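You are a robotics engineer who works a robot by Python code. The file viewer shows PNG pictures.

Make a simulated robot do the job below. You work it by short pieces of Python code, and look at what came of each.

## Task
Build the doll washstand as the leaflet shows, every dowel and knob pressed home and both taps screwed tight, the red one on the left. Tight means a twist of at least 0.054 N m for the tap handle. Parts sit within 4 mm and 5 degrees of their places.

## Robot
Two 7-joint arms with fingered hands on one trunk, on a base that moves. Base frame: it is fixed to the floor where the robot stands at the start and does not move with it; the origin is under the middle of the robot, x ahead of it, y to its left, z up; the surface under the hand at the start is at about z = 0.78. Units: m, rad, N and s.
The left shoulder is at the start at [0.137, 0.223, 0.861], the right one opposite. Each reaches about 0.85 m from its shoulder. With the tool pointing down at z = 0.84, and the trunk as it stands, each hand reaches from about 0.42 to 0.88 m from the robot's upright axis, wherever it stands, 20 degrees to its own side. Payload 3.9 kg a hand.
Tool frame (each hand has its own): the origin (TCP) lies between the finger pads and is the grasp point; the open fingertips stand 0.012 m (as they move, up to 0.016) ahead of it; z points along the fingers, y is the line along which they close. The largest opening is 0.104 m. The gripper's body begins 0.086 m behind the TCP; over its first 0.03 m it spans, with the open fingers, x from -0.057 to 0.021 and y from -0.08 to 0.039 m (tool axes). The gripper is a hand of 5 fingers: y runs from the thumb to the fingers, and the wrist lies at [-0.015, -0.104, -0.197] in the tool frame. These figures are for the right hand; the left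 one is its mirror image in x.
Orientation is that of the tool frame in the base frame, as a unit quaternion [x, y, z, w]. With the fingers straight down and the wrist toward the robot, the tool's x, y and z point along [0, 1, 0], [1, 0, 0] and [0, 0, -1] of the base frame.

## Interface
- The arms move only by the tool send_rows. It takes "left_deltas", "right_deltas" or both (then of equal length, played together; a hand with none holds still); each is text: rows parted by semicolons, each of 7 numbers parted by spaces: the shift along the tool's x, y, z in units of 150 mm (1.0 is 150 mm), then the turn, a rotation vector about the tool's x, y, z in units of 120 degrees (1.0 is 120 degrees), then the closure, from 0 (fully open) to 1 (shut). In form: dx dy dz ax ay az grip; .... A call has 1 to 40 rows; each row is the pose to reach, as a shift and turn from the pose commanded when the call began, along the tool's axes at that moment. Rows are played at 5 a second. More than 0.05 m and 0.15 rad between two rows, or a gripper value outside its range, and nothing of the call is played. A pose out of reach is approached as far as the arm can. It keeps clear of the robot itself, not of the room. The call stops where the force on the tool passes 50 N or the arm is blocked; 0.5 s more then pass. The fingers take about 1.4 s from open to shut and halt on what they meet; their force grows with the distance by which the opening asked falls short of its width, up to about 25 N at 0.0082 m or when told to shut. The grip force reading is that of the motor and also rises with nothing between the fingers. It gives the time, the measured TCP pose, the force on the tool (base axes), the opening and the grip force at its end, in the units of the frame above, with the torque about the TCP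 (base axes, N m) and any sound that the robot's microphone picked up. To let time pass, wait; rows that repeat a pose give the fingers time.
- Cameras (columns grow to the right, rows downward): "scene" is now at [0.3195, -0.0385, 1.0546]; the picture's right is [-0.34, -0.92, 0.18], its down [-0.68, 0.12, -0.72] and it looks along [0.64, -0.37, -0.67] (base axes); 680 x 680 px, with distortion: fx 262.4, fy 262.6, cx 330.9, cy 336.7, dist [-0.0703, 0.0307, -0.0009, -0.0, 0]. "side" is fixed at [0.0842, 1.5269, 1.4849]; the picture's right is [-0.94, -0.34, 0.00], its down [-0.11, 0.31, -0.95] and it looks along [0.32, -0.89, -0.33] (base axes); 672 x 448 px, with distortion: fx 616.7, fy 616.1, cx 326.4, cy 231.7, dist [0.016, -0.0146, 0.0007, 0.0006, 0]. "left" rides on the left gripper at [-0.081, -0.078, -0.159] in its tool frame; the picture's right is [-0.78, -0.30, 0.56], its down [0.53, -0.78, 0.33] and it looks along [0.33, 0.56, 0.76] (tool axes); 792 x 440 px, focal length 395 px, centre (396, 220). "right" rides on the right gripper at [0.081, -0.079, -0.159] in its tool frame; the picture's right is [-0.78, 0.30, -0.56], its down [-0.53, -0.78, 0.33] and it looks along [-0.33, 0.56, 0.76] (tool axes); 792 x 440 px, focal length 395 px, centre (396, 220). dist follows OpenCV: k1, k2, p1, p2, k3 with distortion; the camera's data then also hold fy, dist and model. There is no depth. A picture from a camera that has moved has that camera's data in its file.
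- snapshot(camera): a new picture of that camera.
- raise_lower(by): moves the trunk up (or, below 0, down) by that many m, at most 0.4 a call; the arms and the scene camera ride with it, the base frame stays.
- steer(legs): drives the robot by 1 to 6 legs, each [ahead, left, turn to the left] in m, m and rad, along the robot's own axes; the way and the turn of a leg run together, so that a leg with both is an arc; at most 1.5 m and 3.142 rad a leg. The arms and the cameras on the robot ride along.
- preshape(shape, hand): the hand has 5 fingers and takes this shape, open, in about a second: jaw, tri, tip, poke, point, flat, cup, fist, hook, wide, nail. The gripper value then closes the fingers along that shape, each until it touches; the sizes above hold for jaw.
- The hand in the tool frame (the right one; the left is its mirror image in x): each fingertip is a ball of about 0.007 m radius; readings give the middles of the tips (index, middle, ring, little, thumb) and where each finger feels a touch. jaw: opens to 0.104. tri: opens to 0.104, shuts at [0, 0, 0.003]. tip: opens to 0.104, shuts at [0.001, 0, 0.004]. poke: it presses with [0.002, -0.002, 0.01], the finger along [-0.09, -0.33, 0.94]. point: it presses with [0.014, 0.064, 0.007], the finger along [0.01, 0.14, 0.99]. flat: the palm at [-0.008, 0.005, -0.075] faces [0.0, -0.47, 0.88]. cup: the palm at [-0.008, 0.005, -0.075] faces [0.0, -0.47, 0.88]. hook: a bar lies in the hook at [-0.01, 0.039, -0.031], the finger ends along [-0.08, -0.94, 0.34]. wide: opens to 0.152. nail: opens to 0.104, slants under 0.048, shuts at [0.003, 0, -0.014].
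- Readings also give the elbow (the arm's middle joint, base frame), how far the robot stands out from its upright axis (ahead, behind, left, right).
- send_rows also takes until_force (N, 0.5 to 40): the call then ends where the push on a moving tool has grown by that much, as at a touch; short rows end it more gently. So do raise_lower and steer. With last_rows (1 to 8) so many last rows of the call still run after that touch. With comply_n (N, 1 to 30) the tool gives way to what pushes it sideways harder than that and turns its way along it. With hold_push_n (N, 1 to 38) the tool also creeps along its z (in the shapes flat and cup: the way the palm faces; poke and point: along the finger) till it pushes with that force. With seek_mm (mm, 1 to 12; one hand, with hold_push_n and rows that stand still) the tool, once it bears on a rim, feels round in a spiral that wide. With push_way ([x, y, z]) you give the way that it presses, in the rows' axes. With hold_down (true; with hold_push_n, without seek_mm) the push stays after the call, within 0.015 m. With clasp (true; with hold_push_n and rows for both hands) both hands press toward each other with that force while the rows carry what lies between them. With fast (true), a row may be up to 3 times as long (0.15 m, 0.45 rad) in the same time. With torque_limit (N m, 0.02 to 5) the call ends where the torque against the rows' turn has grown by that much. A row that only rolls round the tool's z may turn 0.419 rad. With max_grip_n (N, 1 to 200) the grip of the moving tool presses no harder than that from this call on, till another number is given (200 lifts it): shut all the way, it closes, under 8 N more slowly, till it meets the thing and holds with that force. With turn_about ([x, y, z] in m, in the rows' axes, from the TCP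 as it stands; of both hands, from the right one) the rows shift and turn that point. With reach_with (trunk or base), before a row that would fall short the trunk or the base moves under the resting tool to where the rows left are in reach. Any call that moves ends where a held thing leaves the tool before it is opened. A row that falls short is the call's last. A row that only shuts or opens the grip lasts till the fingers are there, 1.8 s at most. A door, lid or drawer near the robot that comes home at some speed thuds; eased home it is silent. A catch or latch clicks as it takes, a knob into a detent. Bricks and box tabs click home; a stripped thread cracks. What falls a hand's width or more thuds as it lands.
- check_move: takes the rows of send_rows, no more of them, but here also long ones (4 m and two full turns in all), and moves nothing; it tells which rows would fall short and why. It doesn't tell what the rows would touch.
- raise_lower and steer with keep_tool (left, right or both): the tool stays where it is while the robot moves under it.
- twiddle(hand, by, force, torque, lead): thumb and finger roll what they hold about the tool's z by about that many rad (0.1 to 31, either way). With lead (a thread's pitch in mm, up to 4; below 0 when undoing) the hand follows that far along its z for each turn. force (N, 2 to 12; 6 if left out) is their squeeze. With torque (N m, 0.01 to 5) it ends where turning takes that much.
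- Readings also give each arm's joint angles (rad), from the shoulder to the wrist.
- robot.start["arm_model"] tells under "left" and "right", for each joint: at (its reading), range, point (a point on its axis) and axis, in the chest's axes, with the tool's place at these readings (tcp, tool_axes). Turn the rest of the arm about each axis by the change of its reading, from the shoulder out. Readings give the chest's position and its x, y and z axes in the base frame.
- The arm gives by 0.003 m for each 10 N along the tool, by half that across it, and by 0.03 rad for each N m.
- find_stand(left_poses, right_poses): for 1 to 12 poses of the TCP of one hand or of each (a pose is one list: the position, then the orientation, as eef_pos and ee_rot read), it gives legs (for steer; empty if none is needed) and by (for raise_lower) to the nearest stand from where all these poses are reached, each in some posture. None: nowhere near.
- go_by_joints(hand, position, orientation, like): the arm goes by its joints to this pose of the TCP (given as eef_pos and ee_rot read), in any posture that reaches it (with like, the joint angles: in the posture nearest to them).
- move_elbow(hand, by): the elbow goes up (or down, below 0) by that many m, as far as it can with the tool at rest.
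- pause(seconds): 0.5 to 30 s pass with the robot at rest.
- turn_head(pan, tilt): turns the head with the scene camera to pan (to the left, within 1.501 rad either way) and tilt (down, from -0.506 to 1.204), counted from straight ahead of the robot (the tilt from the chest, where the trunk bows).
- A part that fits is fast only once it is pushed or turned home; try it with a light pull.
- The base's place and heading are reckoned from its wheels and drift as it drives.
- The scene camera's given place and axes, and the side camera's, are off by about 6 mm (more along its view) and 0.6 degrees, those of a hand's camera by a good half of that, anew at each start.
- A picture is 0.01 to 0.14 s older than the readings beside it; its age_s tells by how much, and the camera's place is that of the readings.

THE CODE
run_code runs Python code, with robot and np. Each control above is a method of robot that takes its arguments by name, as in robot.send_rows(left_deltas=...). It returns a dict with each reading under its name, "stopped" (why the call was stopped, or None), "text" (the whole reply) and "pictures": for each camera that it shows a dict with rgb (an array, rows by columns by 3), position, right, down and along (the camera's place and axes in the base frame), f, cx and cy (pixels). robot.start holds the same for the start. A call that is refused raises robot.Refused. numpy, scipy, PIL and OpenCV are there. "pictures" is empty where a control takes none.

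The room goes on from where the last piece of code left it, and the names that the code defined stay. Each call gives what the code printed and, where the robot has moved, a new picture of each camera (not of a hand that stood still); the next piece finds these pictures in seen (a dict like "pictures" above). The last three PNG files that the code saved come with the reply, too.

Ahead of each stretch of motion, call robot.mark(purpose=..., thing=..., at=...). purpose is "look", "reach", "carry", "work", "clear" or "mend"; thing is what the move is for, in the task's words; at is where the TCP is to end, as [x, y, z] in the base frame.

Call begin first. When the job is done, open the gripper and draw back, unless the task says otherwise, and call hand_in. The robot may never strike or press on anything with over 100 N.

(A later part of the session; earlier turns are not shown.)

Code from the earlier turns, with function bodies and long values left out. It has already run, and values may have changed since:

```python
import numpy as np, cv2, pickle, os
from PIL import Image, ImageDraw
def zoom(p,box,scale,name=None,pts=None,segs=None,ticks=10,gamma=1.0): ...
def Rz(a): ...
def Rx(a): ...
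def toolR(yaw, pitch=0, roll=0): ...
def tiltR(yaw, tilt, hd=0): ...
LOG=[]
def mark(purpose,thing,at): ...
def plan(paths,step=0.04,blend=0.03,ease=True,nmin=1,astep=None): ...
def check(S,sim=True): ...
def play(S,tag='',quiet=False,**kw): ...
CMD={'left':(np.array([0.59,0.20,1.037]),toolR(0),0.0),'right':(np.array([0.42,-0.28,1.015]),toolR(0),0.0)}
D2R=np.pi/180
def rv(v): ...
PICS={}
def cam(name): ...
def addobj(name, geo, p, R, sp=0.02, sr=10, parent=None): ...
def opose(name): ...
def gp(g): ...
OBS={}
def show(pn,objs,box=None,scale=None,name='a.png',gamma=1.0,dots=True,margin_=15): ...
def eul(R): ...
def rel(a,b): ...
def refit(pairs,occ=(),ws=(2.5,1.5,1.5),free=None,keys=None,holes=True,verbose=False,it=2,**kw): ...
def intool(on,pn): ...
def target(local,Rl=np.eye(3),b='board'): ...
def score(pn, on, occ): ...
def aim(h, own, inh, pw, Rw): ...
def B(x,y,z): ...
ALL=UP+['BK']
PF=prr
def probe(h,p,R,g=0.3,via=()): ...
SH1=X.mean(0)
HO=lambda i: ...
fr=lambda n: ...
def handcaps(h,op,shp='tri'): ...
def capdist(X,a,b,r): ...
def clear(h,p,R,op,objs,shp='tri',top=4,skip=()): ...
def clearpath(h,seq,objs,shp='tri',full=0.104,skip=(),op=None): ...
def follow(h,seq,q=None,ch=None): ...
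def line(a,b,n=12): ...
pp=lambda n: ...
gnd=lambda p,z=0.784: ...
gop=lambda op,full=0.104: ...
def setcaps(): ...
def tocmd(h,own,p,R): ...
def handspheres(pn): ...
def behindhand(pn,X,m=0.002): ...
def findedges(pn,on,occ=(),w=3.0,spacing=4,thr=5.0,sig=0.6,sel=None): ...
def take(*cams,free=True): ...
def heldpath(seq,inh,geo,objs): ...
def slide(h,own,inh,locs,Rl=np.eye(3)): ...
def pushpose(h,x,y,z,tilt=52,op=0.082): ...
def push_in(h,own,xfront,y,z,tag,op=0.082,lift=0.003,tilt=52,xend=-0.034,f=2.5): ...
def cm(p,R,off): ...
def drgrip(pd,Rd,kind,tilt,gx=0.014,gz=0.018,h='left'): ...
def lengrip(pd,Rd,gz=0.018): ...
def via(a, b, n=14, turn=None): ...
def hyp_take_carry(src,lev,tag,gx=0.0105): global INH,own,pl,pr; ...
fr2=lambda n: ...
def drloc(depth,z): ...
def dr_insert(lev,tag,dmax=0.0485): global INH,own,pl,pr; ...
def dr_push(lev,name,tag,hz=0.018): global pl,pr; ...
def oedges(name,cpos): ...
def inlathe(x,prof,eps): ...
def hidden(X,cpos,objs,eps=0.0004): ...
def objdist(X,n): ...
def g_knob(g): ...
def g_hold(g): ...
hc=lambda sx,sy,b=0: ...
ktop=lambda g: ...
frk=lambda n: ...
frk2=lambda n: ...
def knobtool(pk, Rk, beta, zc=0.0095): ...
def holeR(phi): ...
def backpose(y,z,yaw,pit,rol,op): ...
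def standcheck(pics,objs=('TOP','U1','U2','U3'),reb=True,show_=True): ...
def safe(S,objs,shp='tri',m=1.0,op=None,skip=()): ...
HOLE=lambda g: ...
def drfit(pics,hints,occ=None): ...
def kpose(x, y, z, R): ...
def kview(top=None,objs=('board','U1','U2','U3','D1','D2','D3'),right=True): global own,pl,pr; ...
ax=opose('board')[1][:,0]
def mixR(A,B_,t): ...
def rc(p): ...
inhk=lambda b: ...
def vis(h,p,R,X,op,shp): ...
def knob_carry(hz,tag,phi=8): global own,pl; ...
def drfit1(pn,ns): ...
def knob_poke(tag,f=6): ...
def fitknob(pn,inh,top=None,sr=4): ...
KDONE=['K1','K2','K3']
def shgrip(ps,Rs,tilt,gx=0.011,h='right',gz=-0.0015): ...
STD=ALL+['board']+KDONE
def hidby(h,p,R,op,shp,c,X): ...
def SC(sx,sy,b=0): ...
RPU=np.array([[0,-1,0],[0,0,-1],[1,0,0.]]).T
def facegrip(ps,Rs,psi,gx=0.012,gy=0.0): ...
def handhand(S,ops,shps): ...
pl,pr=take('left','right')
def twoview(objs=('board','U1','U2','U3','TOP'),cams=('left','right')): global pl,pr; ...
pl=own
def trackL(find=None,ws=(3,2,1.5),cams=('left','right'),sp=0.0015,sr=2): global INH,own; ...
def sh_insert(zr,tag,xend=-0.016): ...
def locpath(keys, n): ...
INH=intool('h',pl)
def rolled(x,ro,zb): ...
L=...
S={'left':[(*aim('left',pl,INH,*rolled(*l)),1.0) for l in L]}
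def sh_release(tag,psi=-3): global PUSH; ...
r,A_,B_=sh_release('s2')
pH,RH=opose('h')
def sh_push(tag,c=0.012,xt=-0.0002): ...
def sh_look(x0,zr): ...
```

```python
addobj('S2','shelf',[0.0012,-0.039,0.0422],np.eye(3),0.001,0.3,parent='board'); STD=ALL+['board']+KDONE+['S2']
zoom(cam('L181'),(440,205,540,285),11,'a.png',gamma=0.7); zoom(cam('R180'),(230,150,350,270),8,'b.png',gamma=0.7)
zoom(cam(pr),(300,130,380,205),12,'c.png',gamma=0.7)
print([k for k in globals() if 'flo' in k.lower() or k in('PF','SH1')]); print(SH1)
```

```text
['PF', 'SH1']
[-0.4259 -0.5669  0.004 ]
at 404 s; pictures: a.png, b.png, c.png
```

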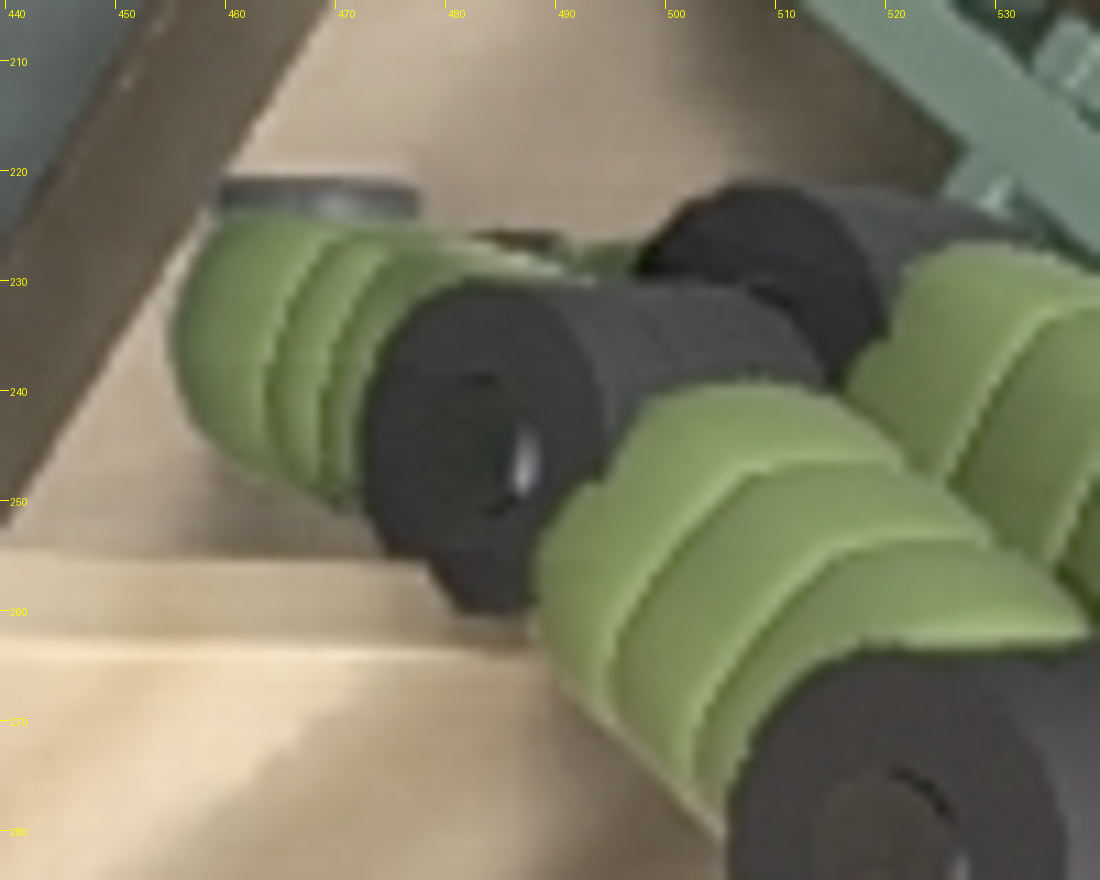

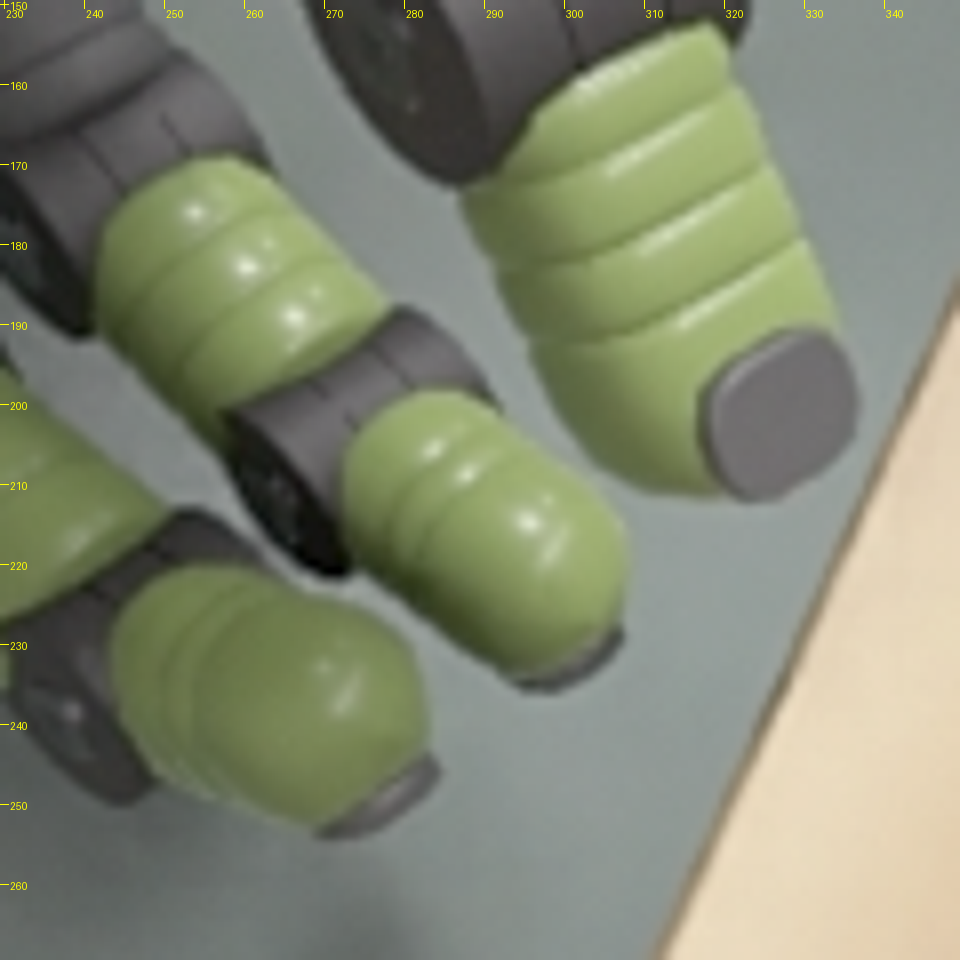

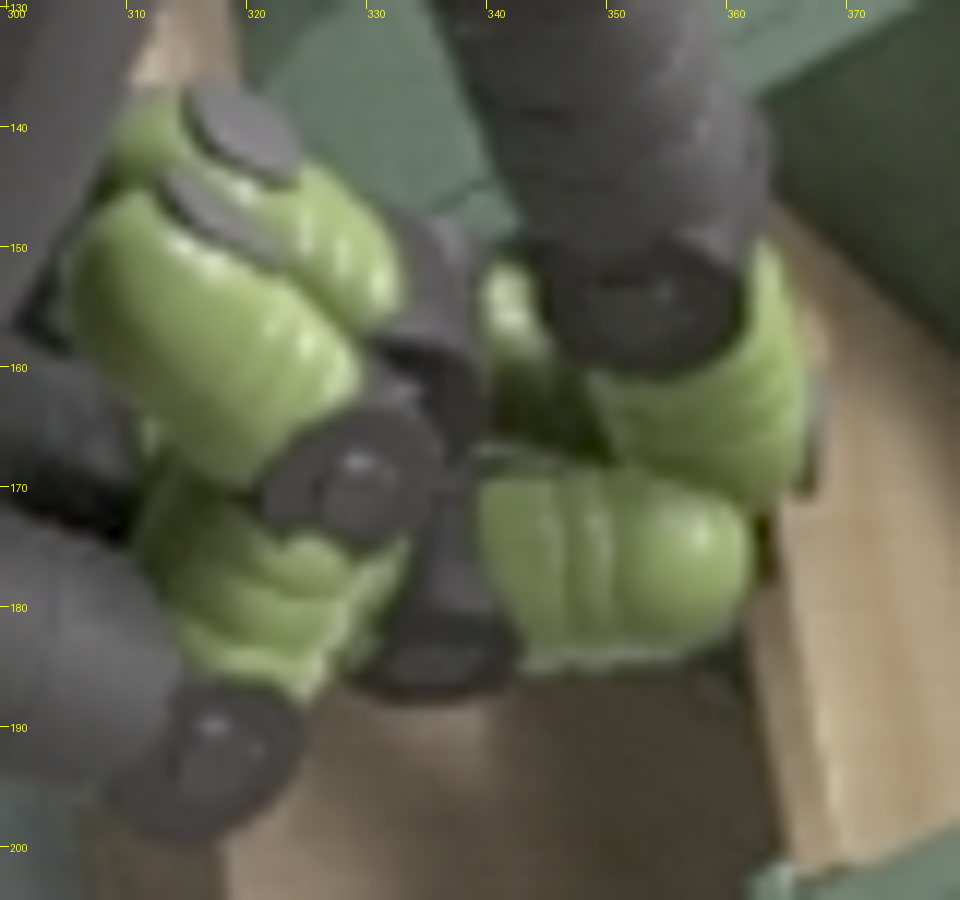

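```python
import os, inspect
s=open('lib5.py').read(); print(s[3600:])
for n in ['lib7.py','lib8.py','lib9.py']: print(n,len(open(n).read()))
print(type(PF), SH1)
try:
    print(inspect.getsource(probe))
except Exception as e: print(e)
p=cam(PF) if isinstance(PF,str) else PF
print({k:(v if k not in('rgb','f32') else v.shape) for k,v in p.items()})
Image.fromarray(p['rgb']).save('pf.png')
Image.fromarray(robot.snapshot(camera='side')['pictures']['side']['rgb']).resize((1344,896),Image.BICUBIC).save('side.png')
```

```text
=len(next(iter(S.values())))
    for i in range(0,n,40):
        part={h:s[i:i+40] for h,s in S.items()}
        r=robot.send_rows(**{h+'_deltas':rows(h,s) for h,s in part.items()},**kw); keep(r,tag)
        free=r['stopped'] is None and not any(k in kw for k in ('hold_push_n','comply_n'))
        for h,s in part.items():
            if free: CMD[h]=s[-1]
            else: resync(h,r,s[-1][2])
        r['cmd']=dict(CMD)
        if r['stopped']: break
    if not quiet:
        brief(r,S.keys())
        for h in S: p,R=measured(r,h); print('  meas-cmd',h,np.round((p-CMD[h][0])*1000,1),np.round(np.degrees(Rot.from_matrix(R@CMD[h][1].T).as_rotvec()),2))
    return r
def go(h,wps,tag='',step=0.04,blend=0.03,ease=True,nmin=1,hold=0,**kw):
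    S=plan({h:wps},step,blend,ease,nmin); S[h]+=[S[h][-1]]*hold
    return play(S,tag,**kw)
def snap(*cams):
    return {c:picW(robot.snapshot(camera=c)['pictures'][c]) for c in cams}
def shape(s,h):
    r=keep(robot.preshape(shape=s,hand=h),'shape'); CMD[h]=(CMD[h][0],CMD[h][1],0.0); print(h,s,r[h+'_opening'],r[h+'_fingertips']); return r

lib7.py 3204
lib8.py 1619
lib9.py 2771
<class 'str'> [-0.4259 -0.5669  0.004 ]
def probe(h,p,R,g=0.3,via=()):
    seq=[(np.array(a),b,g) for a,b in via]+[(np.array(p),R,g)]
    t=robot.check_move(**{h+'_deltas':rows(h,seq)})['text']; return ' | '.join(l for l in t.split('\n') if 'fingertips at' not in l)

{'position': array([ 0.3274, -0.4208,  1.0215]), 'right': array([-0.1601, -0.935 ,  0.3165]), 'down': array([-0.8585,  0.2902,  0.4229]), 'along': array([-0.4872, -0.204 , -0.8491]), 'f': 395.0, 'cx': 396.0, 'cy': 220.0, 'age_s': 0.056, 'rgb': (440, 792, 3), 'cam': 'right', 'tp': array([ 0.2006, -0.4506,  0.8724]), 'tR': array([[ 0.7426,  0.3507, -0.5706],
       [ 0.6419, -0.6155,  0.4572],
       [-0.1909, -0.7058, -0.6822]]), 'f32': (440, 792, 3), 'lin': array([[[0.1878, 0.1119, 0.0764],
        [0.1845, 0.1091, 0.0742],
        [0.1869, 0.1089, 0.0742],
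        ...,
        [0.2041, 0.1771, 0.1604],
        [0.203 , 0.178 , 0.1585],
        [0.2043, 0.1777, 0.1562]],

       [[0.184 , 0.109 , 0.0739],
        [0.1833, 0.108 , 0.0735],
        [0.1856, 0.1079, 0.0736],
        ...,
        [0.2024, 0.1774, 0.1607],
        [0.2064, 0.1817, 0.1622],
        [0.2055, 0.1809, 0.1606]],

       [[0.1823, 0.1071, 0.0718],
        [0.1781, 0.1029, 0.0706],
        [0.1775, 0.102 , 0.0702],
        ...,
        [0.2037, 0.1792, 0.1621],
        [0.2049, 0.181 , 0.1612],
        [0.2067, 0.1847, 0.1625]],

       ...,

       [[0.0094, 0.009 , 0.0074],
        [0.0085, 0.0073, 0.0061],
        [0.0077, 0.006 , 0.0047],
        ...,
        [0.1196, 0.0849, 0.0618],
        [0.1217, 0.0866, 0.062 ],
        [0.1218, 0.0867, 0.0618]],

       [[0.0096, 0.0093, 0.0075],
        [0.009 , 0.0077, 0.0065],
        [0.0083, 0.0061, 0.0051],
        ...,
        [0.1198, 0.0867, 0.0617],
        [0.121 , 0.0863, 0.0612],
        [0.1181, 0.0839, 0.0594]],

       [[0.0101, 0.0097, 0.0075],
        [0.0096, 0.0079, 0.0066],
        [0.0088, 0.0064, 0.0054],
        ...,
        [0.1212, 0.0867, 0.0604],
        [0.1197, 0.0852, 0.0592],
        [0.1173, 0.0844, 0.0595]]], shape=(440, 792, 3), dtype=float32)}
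at 404 s; pictures: pf.png, side.png
```

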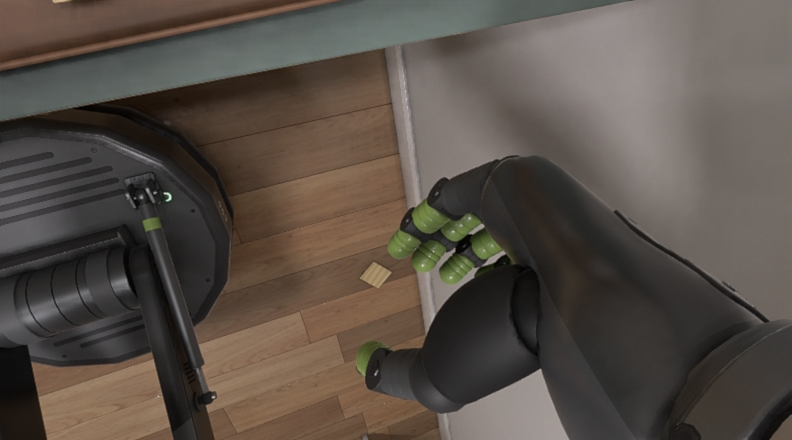

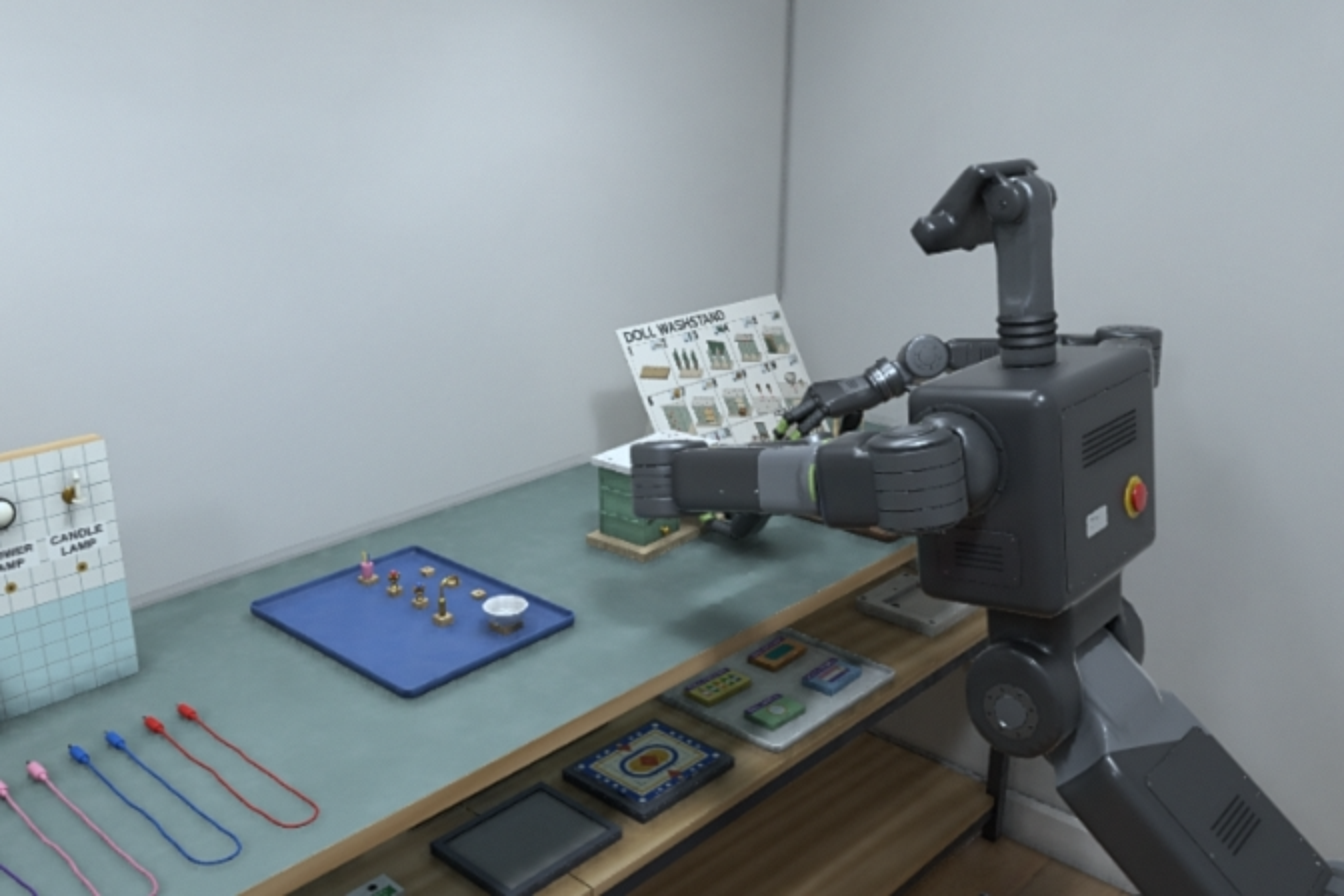

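```python
names=[n for n in PICS if n[0] in 'LR' and n[1:].isdigit() and int(n[1:])>=168]
W_=396;H_=220
sheet=Image.new('RGB',(W_*4,H_*((len(names)+3)//4)))
for i,n in enumerate(names):
    im=Image.fromarray(PICS[n]['rgb']).resize((W_,H_),Image.LANCZOS); ImageDraw.Draw(im).text((4,4),n,fill=(255,255,0)); sheet.paste(im,((i%4)*W_,(i//4)*H_))
sheet.save('a.png')
print(type(LOG),len(LOG)); 
e=LOG[-1]; print(type(e), (list(e.keys())[:60] if isinstance(e,dict) else [type(x) for x in e]))
```

```text
<class 'list'> 179
<class 'dict'> ['stopped', 'text', 'clock', 'left_eef_pos', 'left_ee_rot', 'left_contact_force', 'left_moment', 'left_opening', 'left_grasp_force', 'left_shape', 'left_fingertips', 'left_joint angles', 'left_elbow', 'right_eef_pos', 'right_ee_rot', 'right_contact_force', 'right_moment', 'right_opening', 'right_grasp_force', 'right_shape', 'right_fingertips', 'right_joint angles', 'right_elbow', "left joints allow a turn about the tool's z of", 'trunk travel left (down, up)', 'robot x, y, heading', 'stands out', 'chest position', 'chest axes', 'head pan, tilt', 'pictures', 'tag', 'cmd']
at 404 s; pictures: a.png
```

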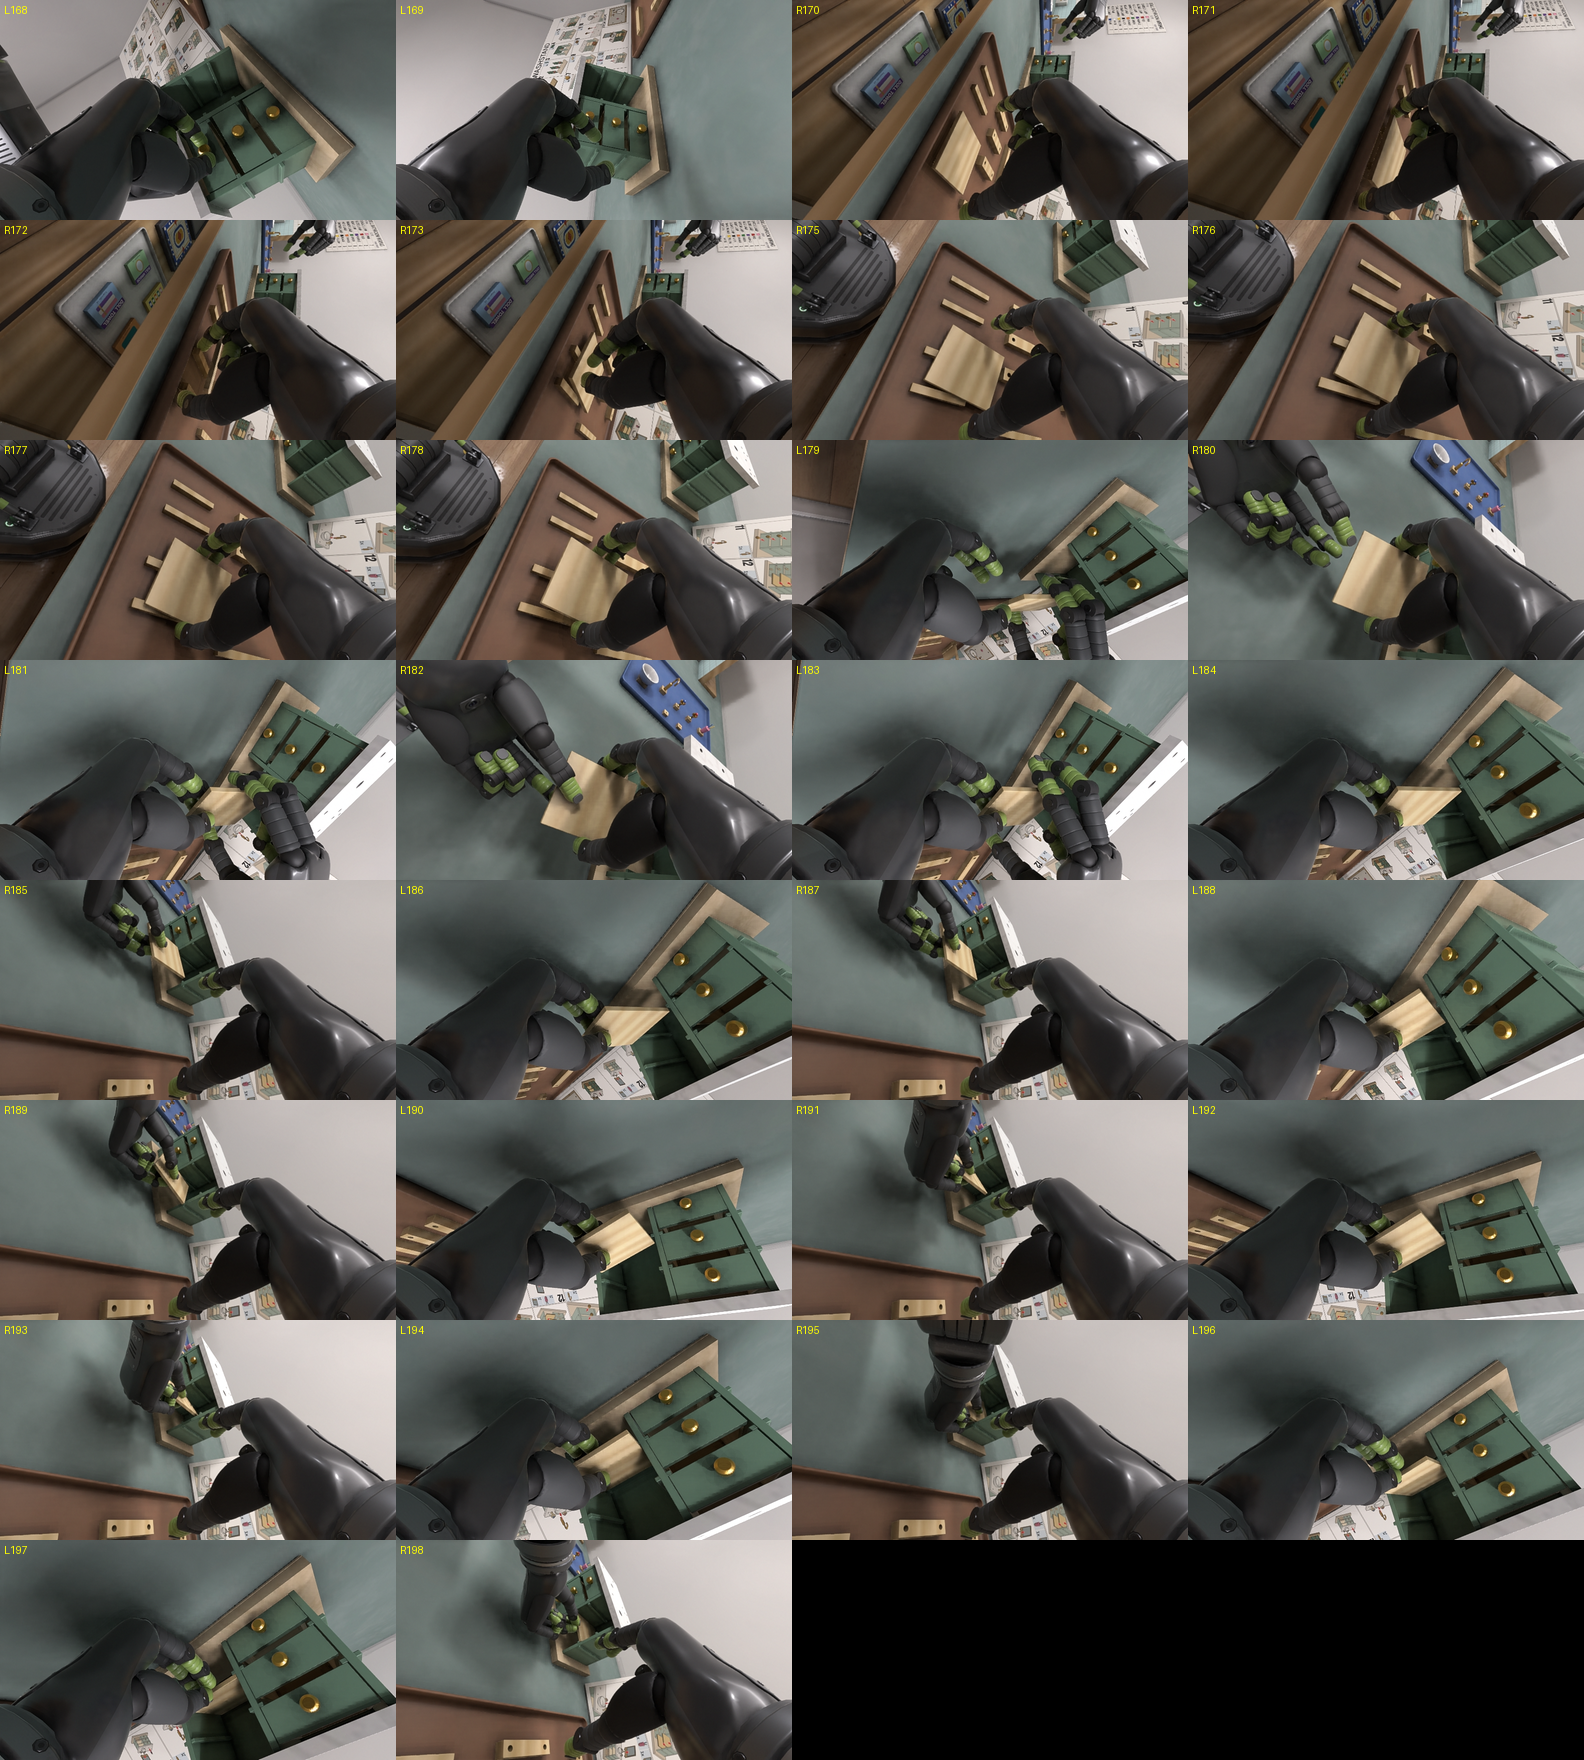

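```python
zoom(cam('L179'),(370,240,650,400),5,'a.png',gamma=0.7,ticks=20)
zoom(cam('L181'),(370,190,600,400),5,'b.png',gamma=0.7,ticks=20)
zoom(cam('R180'),(170,70,370,280),5,'c.png',gamma=0.7,ticks=20)
for e in LOG:
    if e.get('right_shape')=='tri' and 0.06<e['right_opening']<0.09 and e['clock']>300:
        print(e['tag'],e['clock'],e['right_opening'],e['right_grasp_force'],e['right_fingertips'][:2],e['right_fingertips'][4],[l for l in e['text'].split('\n') if 'touch' in l and 'right' in l])
```

```text
k2 hover 303.4 0.082 0.0 [[0.0087, 0.0467, 0.0039], [-0.009, 0.0467, 0.0036]] [-0.0002, -0.0492, 0.003] ['right_touch: [[0.0087, 0.0427, 0.0073], -, -, -, -]']
k2 down 304.9 0.0809 0.0 [[0.0087, 0.0467, 0.0039], [-0.009, 0.0467, 0.0036]] [-0.0002, -0.0492, 0.003] ['right_touch: [[0.0085, 0.0418, 0.006], -, -, -, -]']
k2 pinch 306.4 0.081 0.1 [[0.0087, 0.0467, 0.0039], [-0.009, 0.0467, 0.0036]] [-0.0002, -0.0492, 0.003] ['right_touch: [[0.0093, 0.0417, 0.0067], -, -, -, -]']
k2 lift 307.7 0.081 0.0 [[0.0087, 0.0467, 0.0039], [-0.009, 0.0467, 0.0036]] [-0.0002, -0.0492, 0.003] ['right_touch: [[0.0088, 0.0421, 0.006], -, -, -, -]']
k2 carry 314.6 0.0808 0.1 [[0.0087, 0.0467, 0.0039], [-0.009, 0.0467, 0.0036]] [-0.0002, -0.0492, 0.003] ['right_touch: [[0.0088, 0.0424, 0.006], -, -, -, -]']
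k2 near 315.7 0.0808 0.0 [[0.008, 0.0464, 0.0043], [-0.009, 0.0467, 0.0036]] [-0.0002, -0.0492, 0.003] ['right_touch: [[0.009, 0.0426, 0.0058], -, -, -, -]']
k2 in 318.3 0.0805 0.1 [[0.0087, 0.0472, 0.0042], [-0.0095, 0.0479, 0.0038]] [-0.0002, -0.0492, 0.003] ['right_touch: [[0.0094, 0.0422, 0.0066], -, -, -, -]']
k2 open 319.9 0.0805 0.0 [[0.0087, 0.0472, 0.0042], [-0.0095, 0.0479, 0.0038]] [-0.0002, -0.0492, 0.003] ['right_touch: [[0.0094, 0.0427, 0.0057], -, -, -, -]']
k2 behind 322.1 0.0806 0.1 [[0.0087, 0.0472, 0.0042], [-0.0095, 0.0479, 0.0038]] [-0.0002, -0.0492, 0.003] ['right_touch: [[0.0088, 0.0419, 0.0064], -, -, -, -]']
k2 poke 323.9 0.0821 0.0 [[0.0087, 0.0472, 0.0042], [-0.0095, 0.0479, 0.0038]] [-0.0002, -0.0492, 0.003] ['right_touch: [[0.0089, 0.0418, 0.0071], -, -, -, -]']
k3 hover 329.1 0.0811 0.1 [[0.0087, 0.0472, 0.0042], [-0.0095, 0.0479, 0.0038]] [-0.0002, -0.0492, 0.003] ['right_touch: [[0.0103, 0.0418, 0.0065], -, -, -, -]']
k3 down 331.3 0.0811 0.1 [[0.009, 0.0478, 0.0044], [-0.0095, 0.0479, 0.0038]] [-0.0002, -0.0492, 0.003] []
k3 pinch 332.6 0.0811 0.0 [[0.009, 0.0478, 0.0044], [-0.0095, 0.0479, 0.0038]] [-0.0002, -0.0492, 0.003] []
k3 lift 334.0 0.0811 0.1 [[0.009, 0.0478, 0.0044], [-0.0095, 0.0479, 0.0038]] [-0.0002, -0.0492, 0.003] []
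k3 carry 338.8 0.0811 0.0 [[0.009, 0.0478, 0.0044], [-0.0095, 0.0479, 0.0038]] [-0.0002, -0.0492, 0.003] []
k3 near 339.9 0.081 0.1 [[0.0088, 0.0479, 0.0036], [-0.0095, 0.0479, 0.0038]] [-0.0002, -0.0492, 0.003] ['right_touch: [[0.0093, 0.0427, 0.0061], -, -, -, -]']
k3 in 342.8 0.0815 0.1 [[0.0082, 0.0473, 0.0037], [-0.0092, 0.0462, 0.004]] [-0.0002, -0.0492, 0.003] ['right_touch: [[0.0106, 0.0427, 0.0061], [-0.0078, 0.0412, 0.0069], -, -, -]']
k3 open 344.4 0.0803 0.1 [[0.0082, 0.0473, 0.0037], [-0.0092, 0.0462, 0.004]] [-0.0002, -0.0492, 0.003] ['right_touch: [[0.0092, 0.0415, 0.006], -, -, -, -]']
s2 hover 350.4 0.0813 0.0 [[0.0077, 0.0469, 0.0034], [-0.0092, 0.0462, 0.004]] [-0.0002, -0.0492, 0.003] []
s2 pinch2 371.0 0.0654 5.0 [[0.0088, 0.0408, 0.0034], [-0.0086, 0.0417, 0.0035]] [-0.0001, -0.0397, 0.0028] ['right_touch: [[0.0069, 0.0361, 0.0019], [-0.0102, 0.0378, 0.0056], -, -, [0.0, -0.0349, 0.0031]]']
s2 lift2 372.4 0.0653 5.3 [[0.0088, 0.0408, 0.0034], [-0.0086, 0.0417, 0.0035]] [-0.0001, -0.0397, 0.0028] ['right_touch: [[0.0084, 0.0363, 0.0017], [-0.0096, 0.0367, 0.0017], -, -, [-0.0003, -0.0346, 0.0031]]']
shape 373.3 0.0653 5.3 [[0.0088, 0.0408, 0.0034], [-0.0086, 0.0417, 0.0035]] [-0.0001, -0.0397, 0.0028] ['right_touch: [[0.0083, 0.0362, 0.0021], [-0.0086, 0.0376, 0.0021], -, -, [0.0002, -0.0331, 0.0031]]']
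at 404 s; pictures: a.png, b.png, c.png
```

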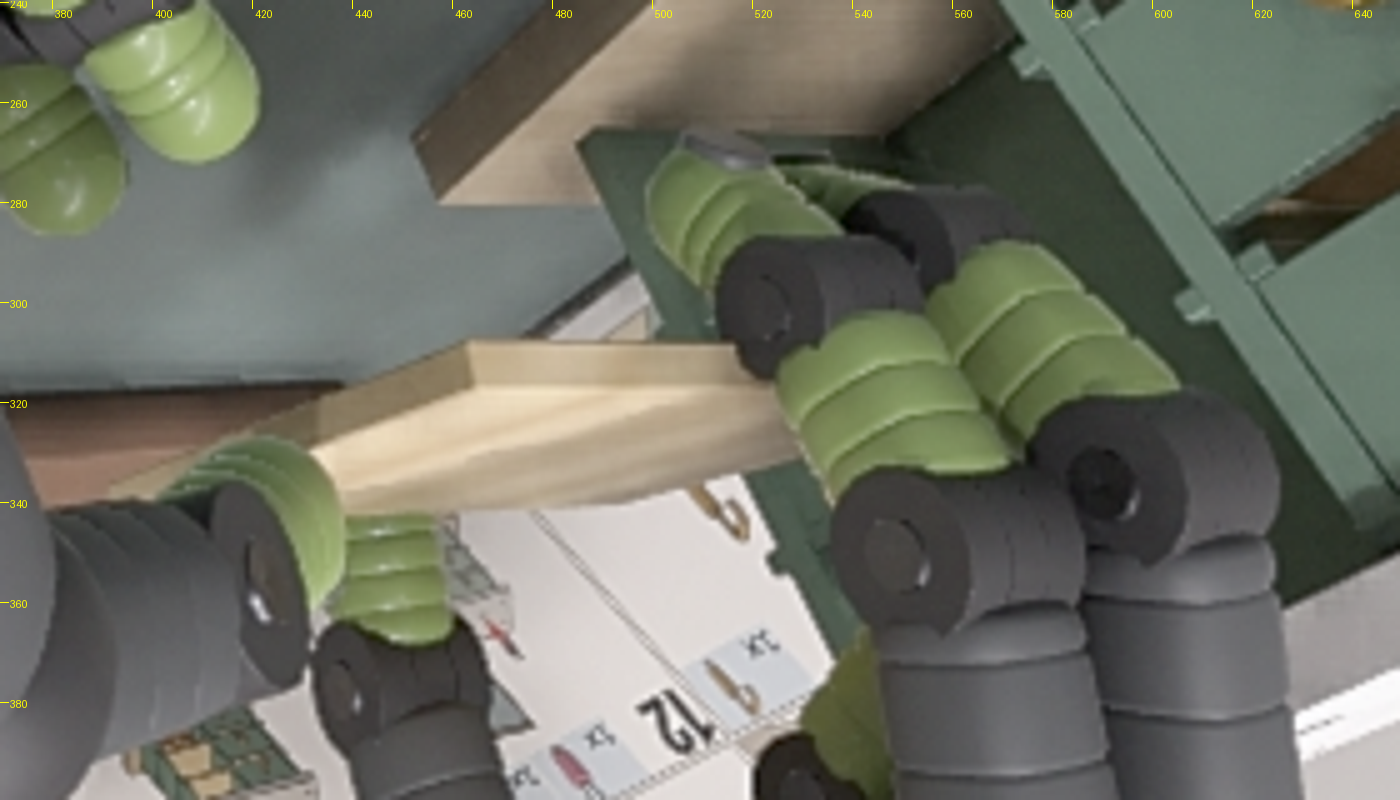

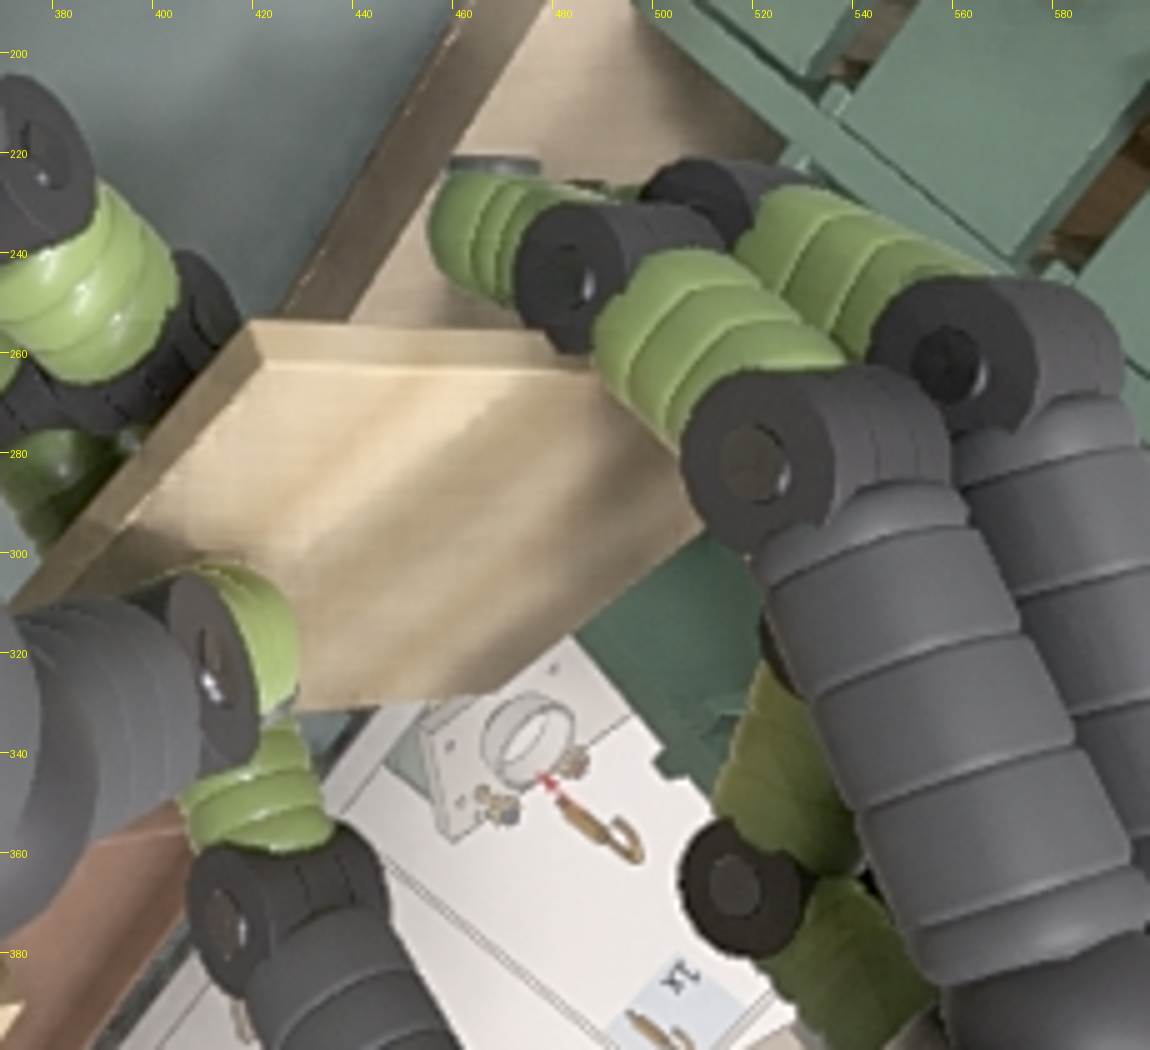

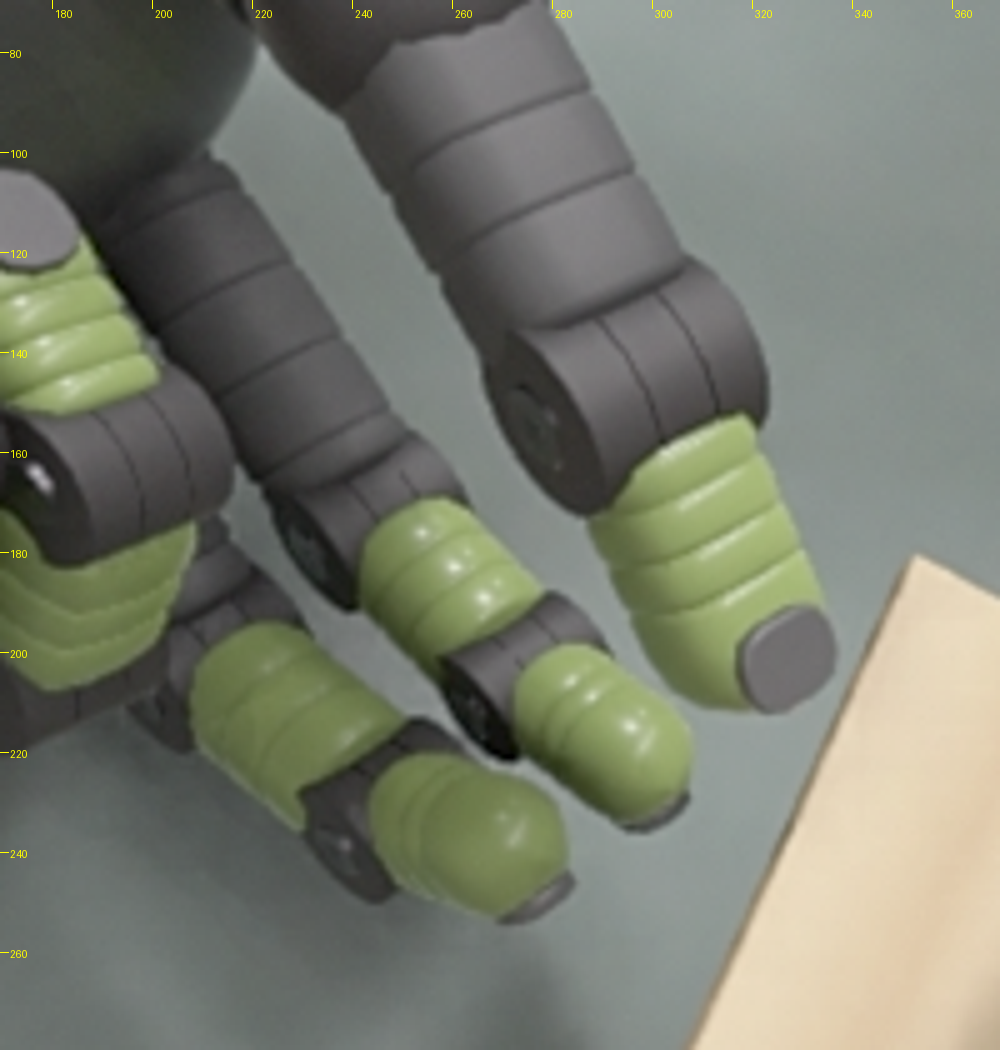

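```python
import re
def touches(e,h):
    for l in e['text'].split('\n'):
        if l.startswith(h+'_touch'):
            s=l.split(':',1)[1].strip(); s=re.sub(r'(?<=[\[ ])-(?=[,\]])','None',s)
            try: return eval(s)
            except Exception as ex: return None
for e in LOG:
    for h in ('left','right'):
        t=touches(e,h)
        if not t: continue
        for i,x in enumerate(t):
            if x is None: continue
            d=(np.array(x)-np.array(e[h+'_fingertips'][i]))*1000
            if np.linalg.norm(d)>7.3 and d[2]>0: print(e['tag'],e['clock'],h,e[h+'_shape'],'op',e[h+'_opening'],'imrlt'[i],np.round(d,1),round(np.linalg.norm(d),1))
print(set(e[h+'_shape'] for e in LOG for h in ('left','right') if h+'_shape' in e))
print(robot.start['text'][:1500])
```

```text
board_lift 11.3 left wide op 0.0938 t [-3.  -5.5  6. ] 8.7
d2_push 186.1 left tri op 0.0784 m [4.8 0.8 7.2] 8.7
d3_push 221.8 left tri op 0.0797 m [3.6 2.3 7.2] 8.4
d1_push 257.1 left tri op 0.0819 m [4.4 0.7 8.5] 9.6
k1 open 294.8 left tip op 0.0343 i [5.4 0.9 7.4] 9.2
k2 open 319.9 left tip op 0.0241 t [ 4.6 -2.4  9.3] 10.6
k3 open 344.4 left tip op 0.0214 t [5.4 0.1 9.5] 10.9
{'tip', 'wide', 'tri', 'jaw'}
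clock: 0.0
left_eef_pos: [0.5903, 0.2018, 1.0373]
left_ee_rot: [0.707, 0.707, -0.001, -0.001]
left_contact_force: [-0.5, 0.4, -0.2]
left_moment: [0.02, 0.04, -0.01]
left_opening: 0.104
left_grasp_force: 0.1
left_shape: jaw
left_fingertips: [[-0.0058, 0.0578, 0.0024], [0.0108, 0.0588, 0.0034], [0.0282, 0.0602, -0.0001], [0.0433, 0.0569, -0.0182], [-0.0007, -0.0586, 0.0017]]
left_joint angles: [2.532, 0.572, -1.004, 1.393, 1.335, -2.014, 0.73]
left_elbow: [0.3844, 0.3869, 1.006]
right_eef_pos: [0.4207, -0.2802, 1.0144]
right_ee_rot: [0.708, 0.707, -0.001, 0.0]
right_contact_force: [0.8, -0.3, 0.3]
right_moment: [-0.02, -0.02, -0.01]
right_opening: 0.1037
right_grasp_force: 0.1
right_shape: jaw
right_fingertips: [[0.0058, 0.0579, 0.003], [-0.011, 0.059, 0.0038], [-0.0286, 0.0594, 0.0001], [-0.0426, 0.0569, -0.0194], [0.0001, -0.0589, 0.0023]]
right_joint angles: [0.667, 2.241, 0.696, 1.899, 2.175, -1.503, 0.682]
right_elbow: [0.1135, -0.473, 1.0735]
trunk travel left (down, up): [-0.025, 0.366]
robot x, y, heading: [0.0006, 0.0013, 0.001]
stands out: [0.666, 0.462, 0.466, 0.553]
chest position: [0.1026, -0.0019, 0.8793]
chest axes: [[0.8898, 0.0002, -0.4563], [0.0, 1.0, 0.0005], [0.4563, -0.0004, 0.8898]]
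head pan, tilt: [-0.394, 0.307]
at 404 s; pictures: none, as the robot has not moved
```

```python
for e in LOG:
    for h in ('left','right'):
        t=touches(e,h)
        if not t or t[4] is None or not any(k in e['tag'] for k in ('grip','pinch','lift','close','shut')): continue
        f=np.array(e[h+'_fingertips'])
        print(e['tag'][:12].ljust(12),h[0],e[h+'_shape'],'op %.1f'%(e[h+'_opening']*1000),'gf',e[h+'_grasp_force'],'mid %.1f'%((f[0,1]-f[4,1])*1000),' '.join('imrlt'[i]+str(np.round((np.array(x)-f[i])*1000).astype(int)) for i,x in enumerate(t) if x is not None))
print({g:gp(g) for g in ('up','dr','shelf','knob','back','bask','mir')})
```

```text
board_grip   l wide op 105.5 gf 18.1 mid 124.7 i[ 0 -6 -4] m[ 0 -5  0] r[ 1 -5  0] t[-1  8 -3]
board_lift   l wide op 93.8 gf 17.8 mid 88.1 i[0 1 5] t[-3 -5  6]
board_grip2  l wide op 114.5 gf 8.3 mid 123.9 i[ 1 -6 -5] m[-1 -7 -1] r[ 0 -5 -1] t[ 1  5 -5]
u1_grip      r tri op 0.9 gf 24.7 mid 15.1 i[ 0 -4  0] m[-1 -5  0] t[ 0  5 -1]
u1_lift      r tri op 0.1 gf 25.1 mid 13.9 i[-1 -3 -2] m[ 0 -6 -2] t[1 4 1]
u2_grip      r tri op 5.4 gf 4.8 mid 16.6 i[ 1 -5  0] m[ 0 -5  0] t[0 6 0]
u3_grip      r tri op 1.9 gf 5.0 mid 17.1 i[ 0 -6  0] m[ 0 -6  1] t[1 6 0]
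bk_grip      r tri op 0.7 gf 6.0 mid 16.2 i[ 0 -6  0] m[ 0 -6  1] t[0 5 1]
top_grip     r wide op 89.9 gf 11.8 mid 109.7 i[ 0 -3 -2] m[-1 -3  0] r[ 1 -6  0] t[ 1  8 -8]
top_lift     r wide op 95.6 gf 12.3 mid 109.7 i[ 0 -4 -1] m[ 0 -5  0] r[ 1 -6  0] t[ 1  7 -5]
top_lift2    r wide op 95.6 gf 12.3 mid 109.7 i[ 1 -4 -1] m[-1 -5 -1] r[ 1 -6  0] t[ 1  7 -5]
top2_grip    r wide op 96.9 gf 15.5 mid 110.3 i[  1  -2 -11] m[ 0 -5 -2] r[ 0 -5 -1] t[  2  10 -13]
top2_lift    r wide op 90.6 gf 20.5 mid 107.9 i[ 0 -2 -5] m[-2 -4 -2] r[ 1 -3  0] t[ -1   7 -11]
d2_grip      l tri op 67.4 gf 7.9 mid 80.5 i[ 0 -5  0] m[ 1 -4 -1] t[0 5 0]
d3_grip      l tri op 72.8 gf 7.8 mid 89.6 i[ 0 -6  0] m[ 0 -4  0] t[ 0  5 -1]
d3b_grip     l tri op 65.4 gf 7.4 mid 81.3 i[ 0 -4  0] m[ 0 -6  0] t[0 7 0]
d1_grip      l tri op 0.1 gf 7.1 mid 13.4 i[ 0 -4 -1] m[ 1 -5 -1] t[0 6 1]
d1_lift      l tri op 0.1 gf 6.9 mid 13.9 i[ 0 -5 -1] m[ 0 -5 -1] t[-1  6  1]
d1b_grip     l tri op 66.9 gf 8.3 mid 82.9 i[ 0 -5  3] m[-1 -5  0] t[0 6 0]
k1 pinch     l tip op 9.5 gf 7.2 mid 22.0 i[ 1 -5 -1] t[1 6 0]
k1 lift      l tip op 8.4 gf 3.2 mid 22.4 i[ 1 -4  0] t[ 0  6 -1]
k2 pinch     l tip op 8.0 gf 3.0 mid 21.2 i[ 3 -6 -1] t[1 4 1]
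k2 lift      l tip op 6.7 gf 3.0 mid 22.4 i[ 0 -5  0] t[0 5 0]
k3 pinch     l tip op 12.9 gf 6.9 mid 21.4 i[ 0 -4  0] t[0 6 1]
k3 lift      l tip op 11.4 gf 7.1 mid 21.4 i[ 0 -5  0] t[-1  5  1]
s2 pinch     r tip op 48.6 gf 10.6 mid 58.6 i[ 1 -4  1] t[1 5 1]
s2 pinch2    r tri op 65.4 gf 5.0 mid 80.5 i[-2 -5 -1] m[-2 -4  2] t[0 5 0]
s2 lift2     r tri op 65.3 gf 5.3 mid 80.5 i[ 0 -5 -2] m[-1 -5 -2] t[0 5 0]
{'up': {'w': 80.0, 't': 6.0, 'h': 109.62, 'r': 4.01, 'z1': 37.68, 'z2': 75.5, 'rt': 2.96, 'rl': 38.68, 'a': 25.0, 'dl': 10.0, 'rd': 2.24}, 'dr': {'w': 70.35, 'L': 79.53, 'H': 27.22, 't': 2.94, 'wf': 70.36, 'Hf': 29.52, 'tf': 6.05, 'zf': -0.01, 'hz': 14.86}, 'shelf': {'d': 80.09, 'w': 70.67, 't': 4.0}, 'knob': {'rp': 1.8, 'lp': 5.0, 'rn': 3.9, 'z1': 3.61, 'z2': 5.16, 'z3': 11.29, 'z4': 13.29, 'R': 5.98, 'rt': 4.11}, 'back': {'w': 161.47, 't': 6.0, 'h': 109.35, 'a': 50.0, 'dl': 10.0, 'rd': 2.5}, 'bask': {'d': 63.36, 'w': 53.07, 'h': 24.65, 't': 2.5}, 'mir': {'w': 86.83, 't': 5.56, 'h': 110.12}}
at 404 s; pictures: none, as the robot has not moved
```

```python
def lowest(xy,R,zs=(0.03,0.02,0.014,0.01,0.005,0.0,-0.005,-0.01,-0.02)):
    out=[]
    for z in zs:
        t=probe('right',[xy[0],xy[1],z],R,0.3,via=[((0.25,-0.42,0.6),R)])
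        out.append((z,t))
    return out
R=toolR(-50)
for z,t in lowest((0.27,-0.34),R,zs=(0.03,0.012,0.0)): print(z,t[-420:])
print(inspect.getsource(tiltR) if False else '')
```

```text
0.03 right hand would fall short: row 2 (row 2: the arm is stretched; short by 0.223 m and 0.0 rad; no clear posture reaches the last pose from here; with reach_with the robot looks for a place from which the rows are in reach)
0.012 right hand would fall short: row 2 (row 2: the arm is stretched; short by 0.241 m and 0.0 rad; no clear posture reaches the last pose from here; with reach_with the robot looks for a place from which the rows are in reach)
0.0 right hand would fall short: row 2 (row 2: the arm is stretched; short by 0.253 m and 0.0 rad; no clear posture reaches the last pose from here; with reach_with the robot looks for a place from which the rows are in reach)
at 404 s; pictures: scene, side
```

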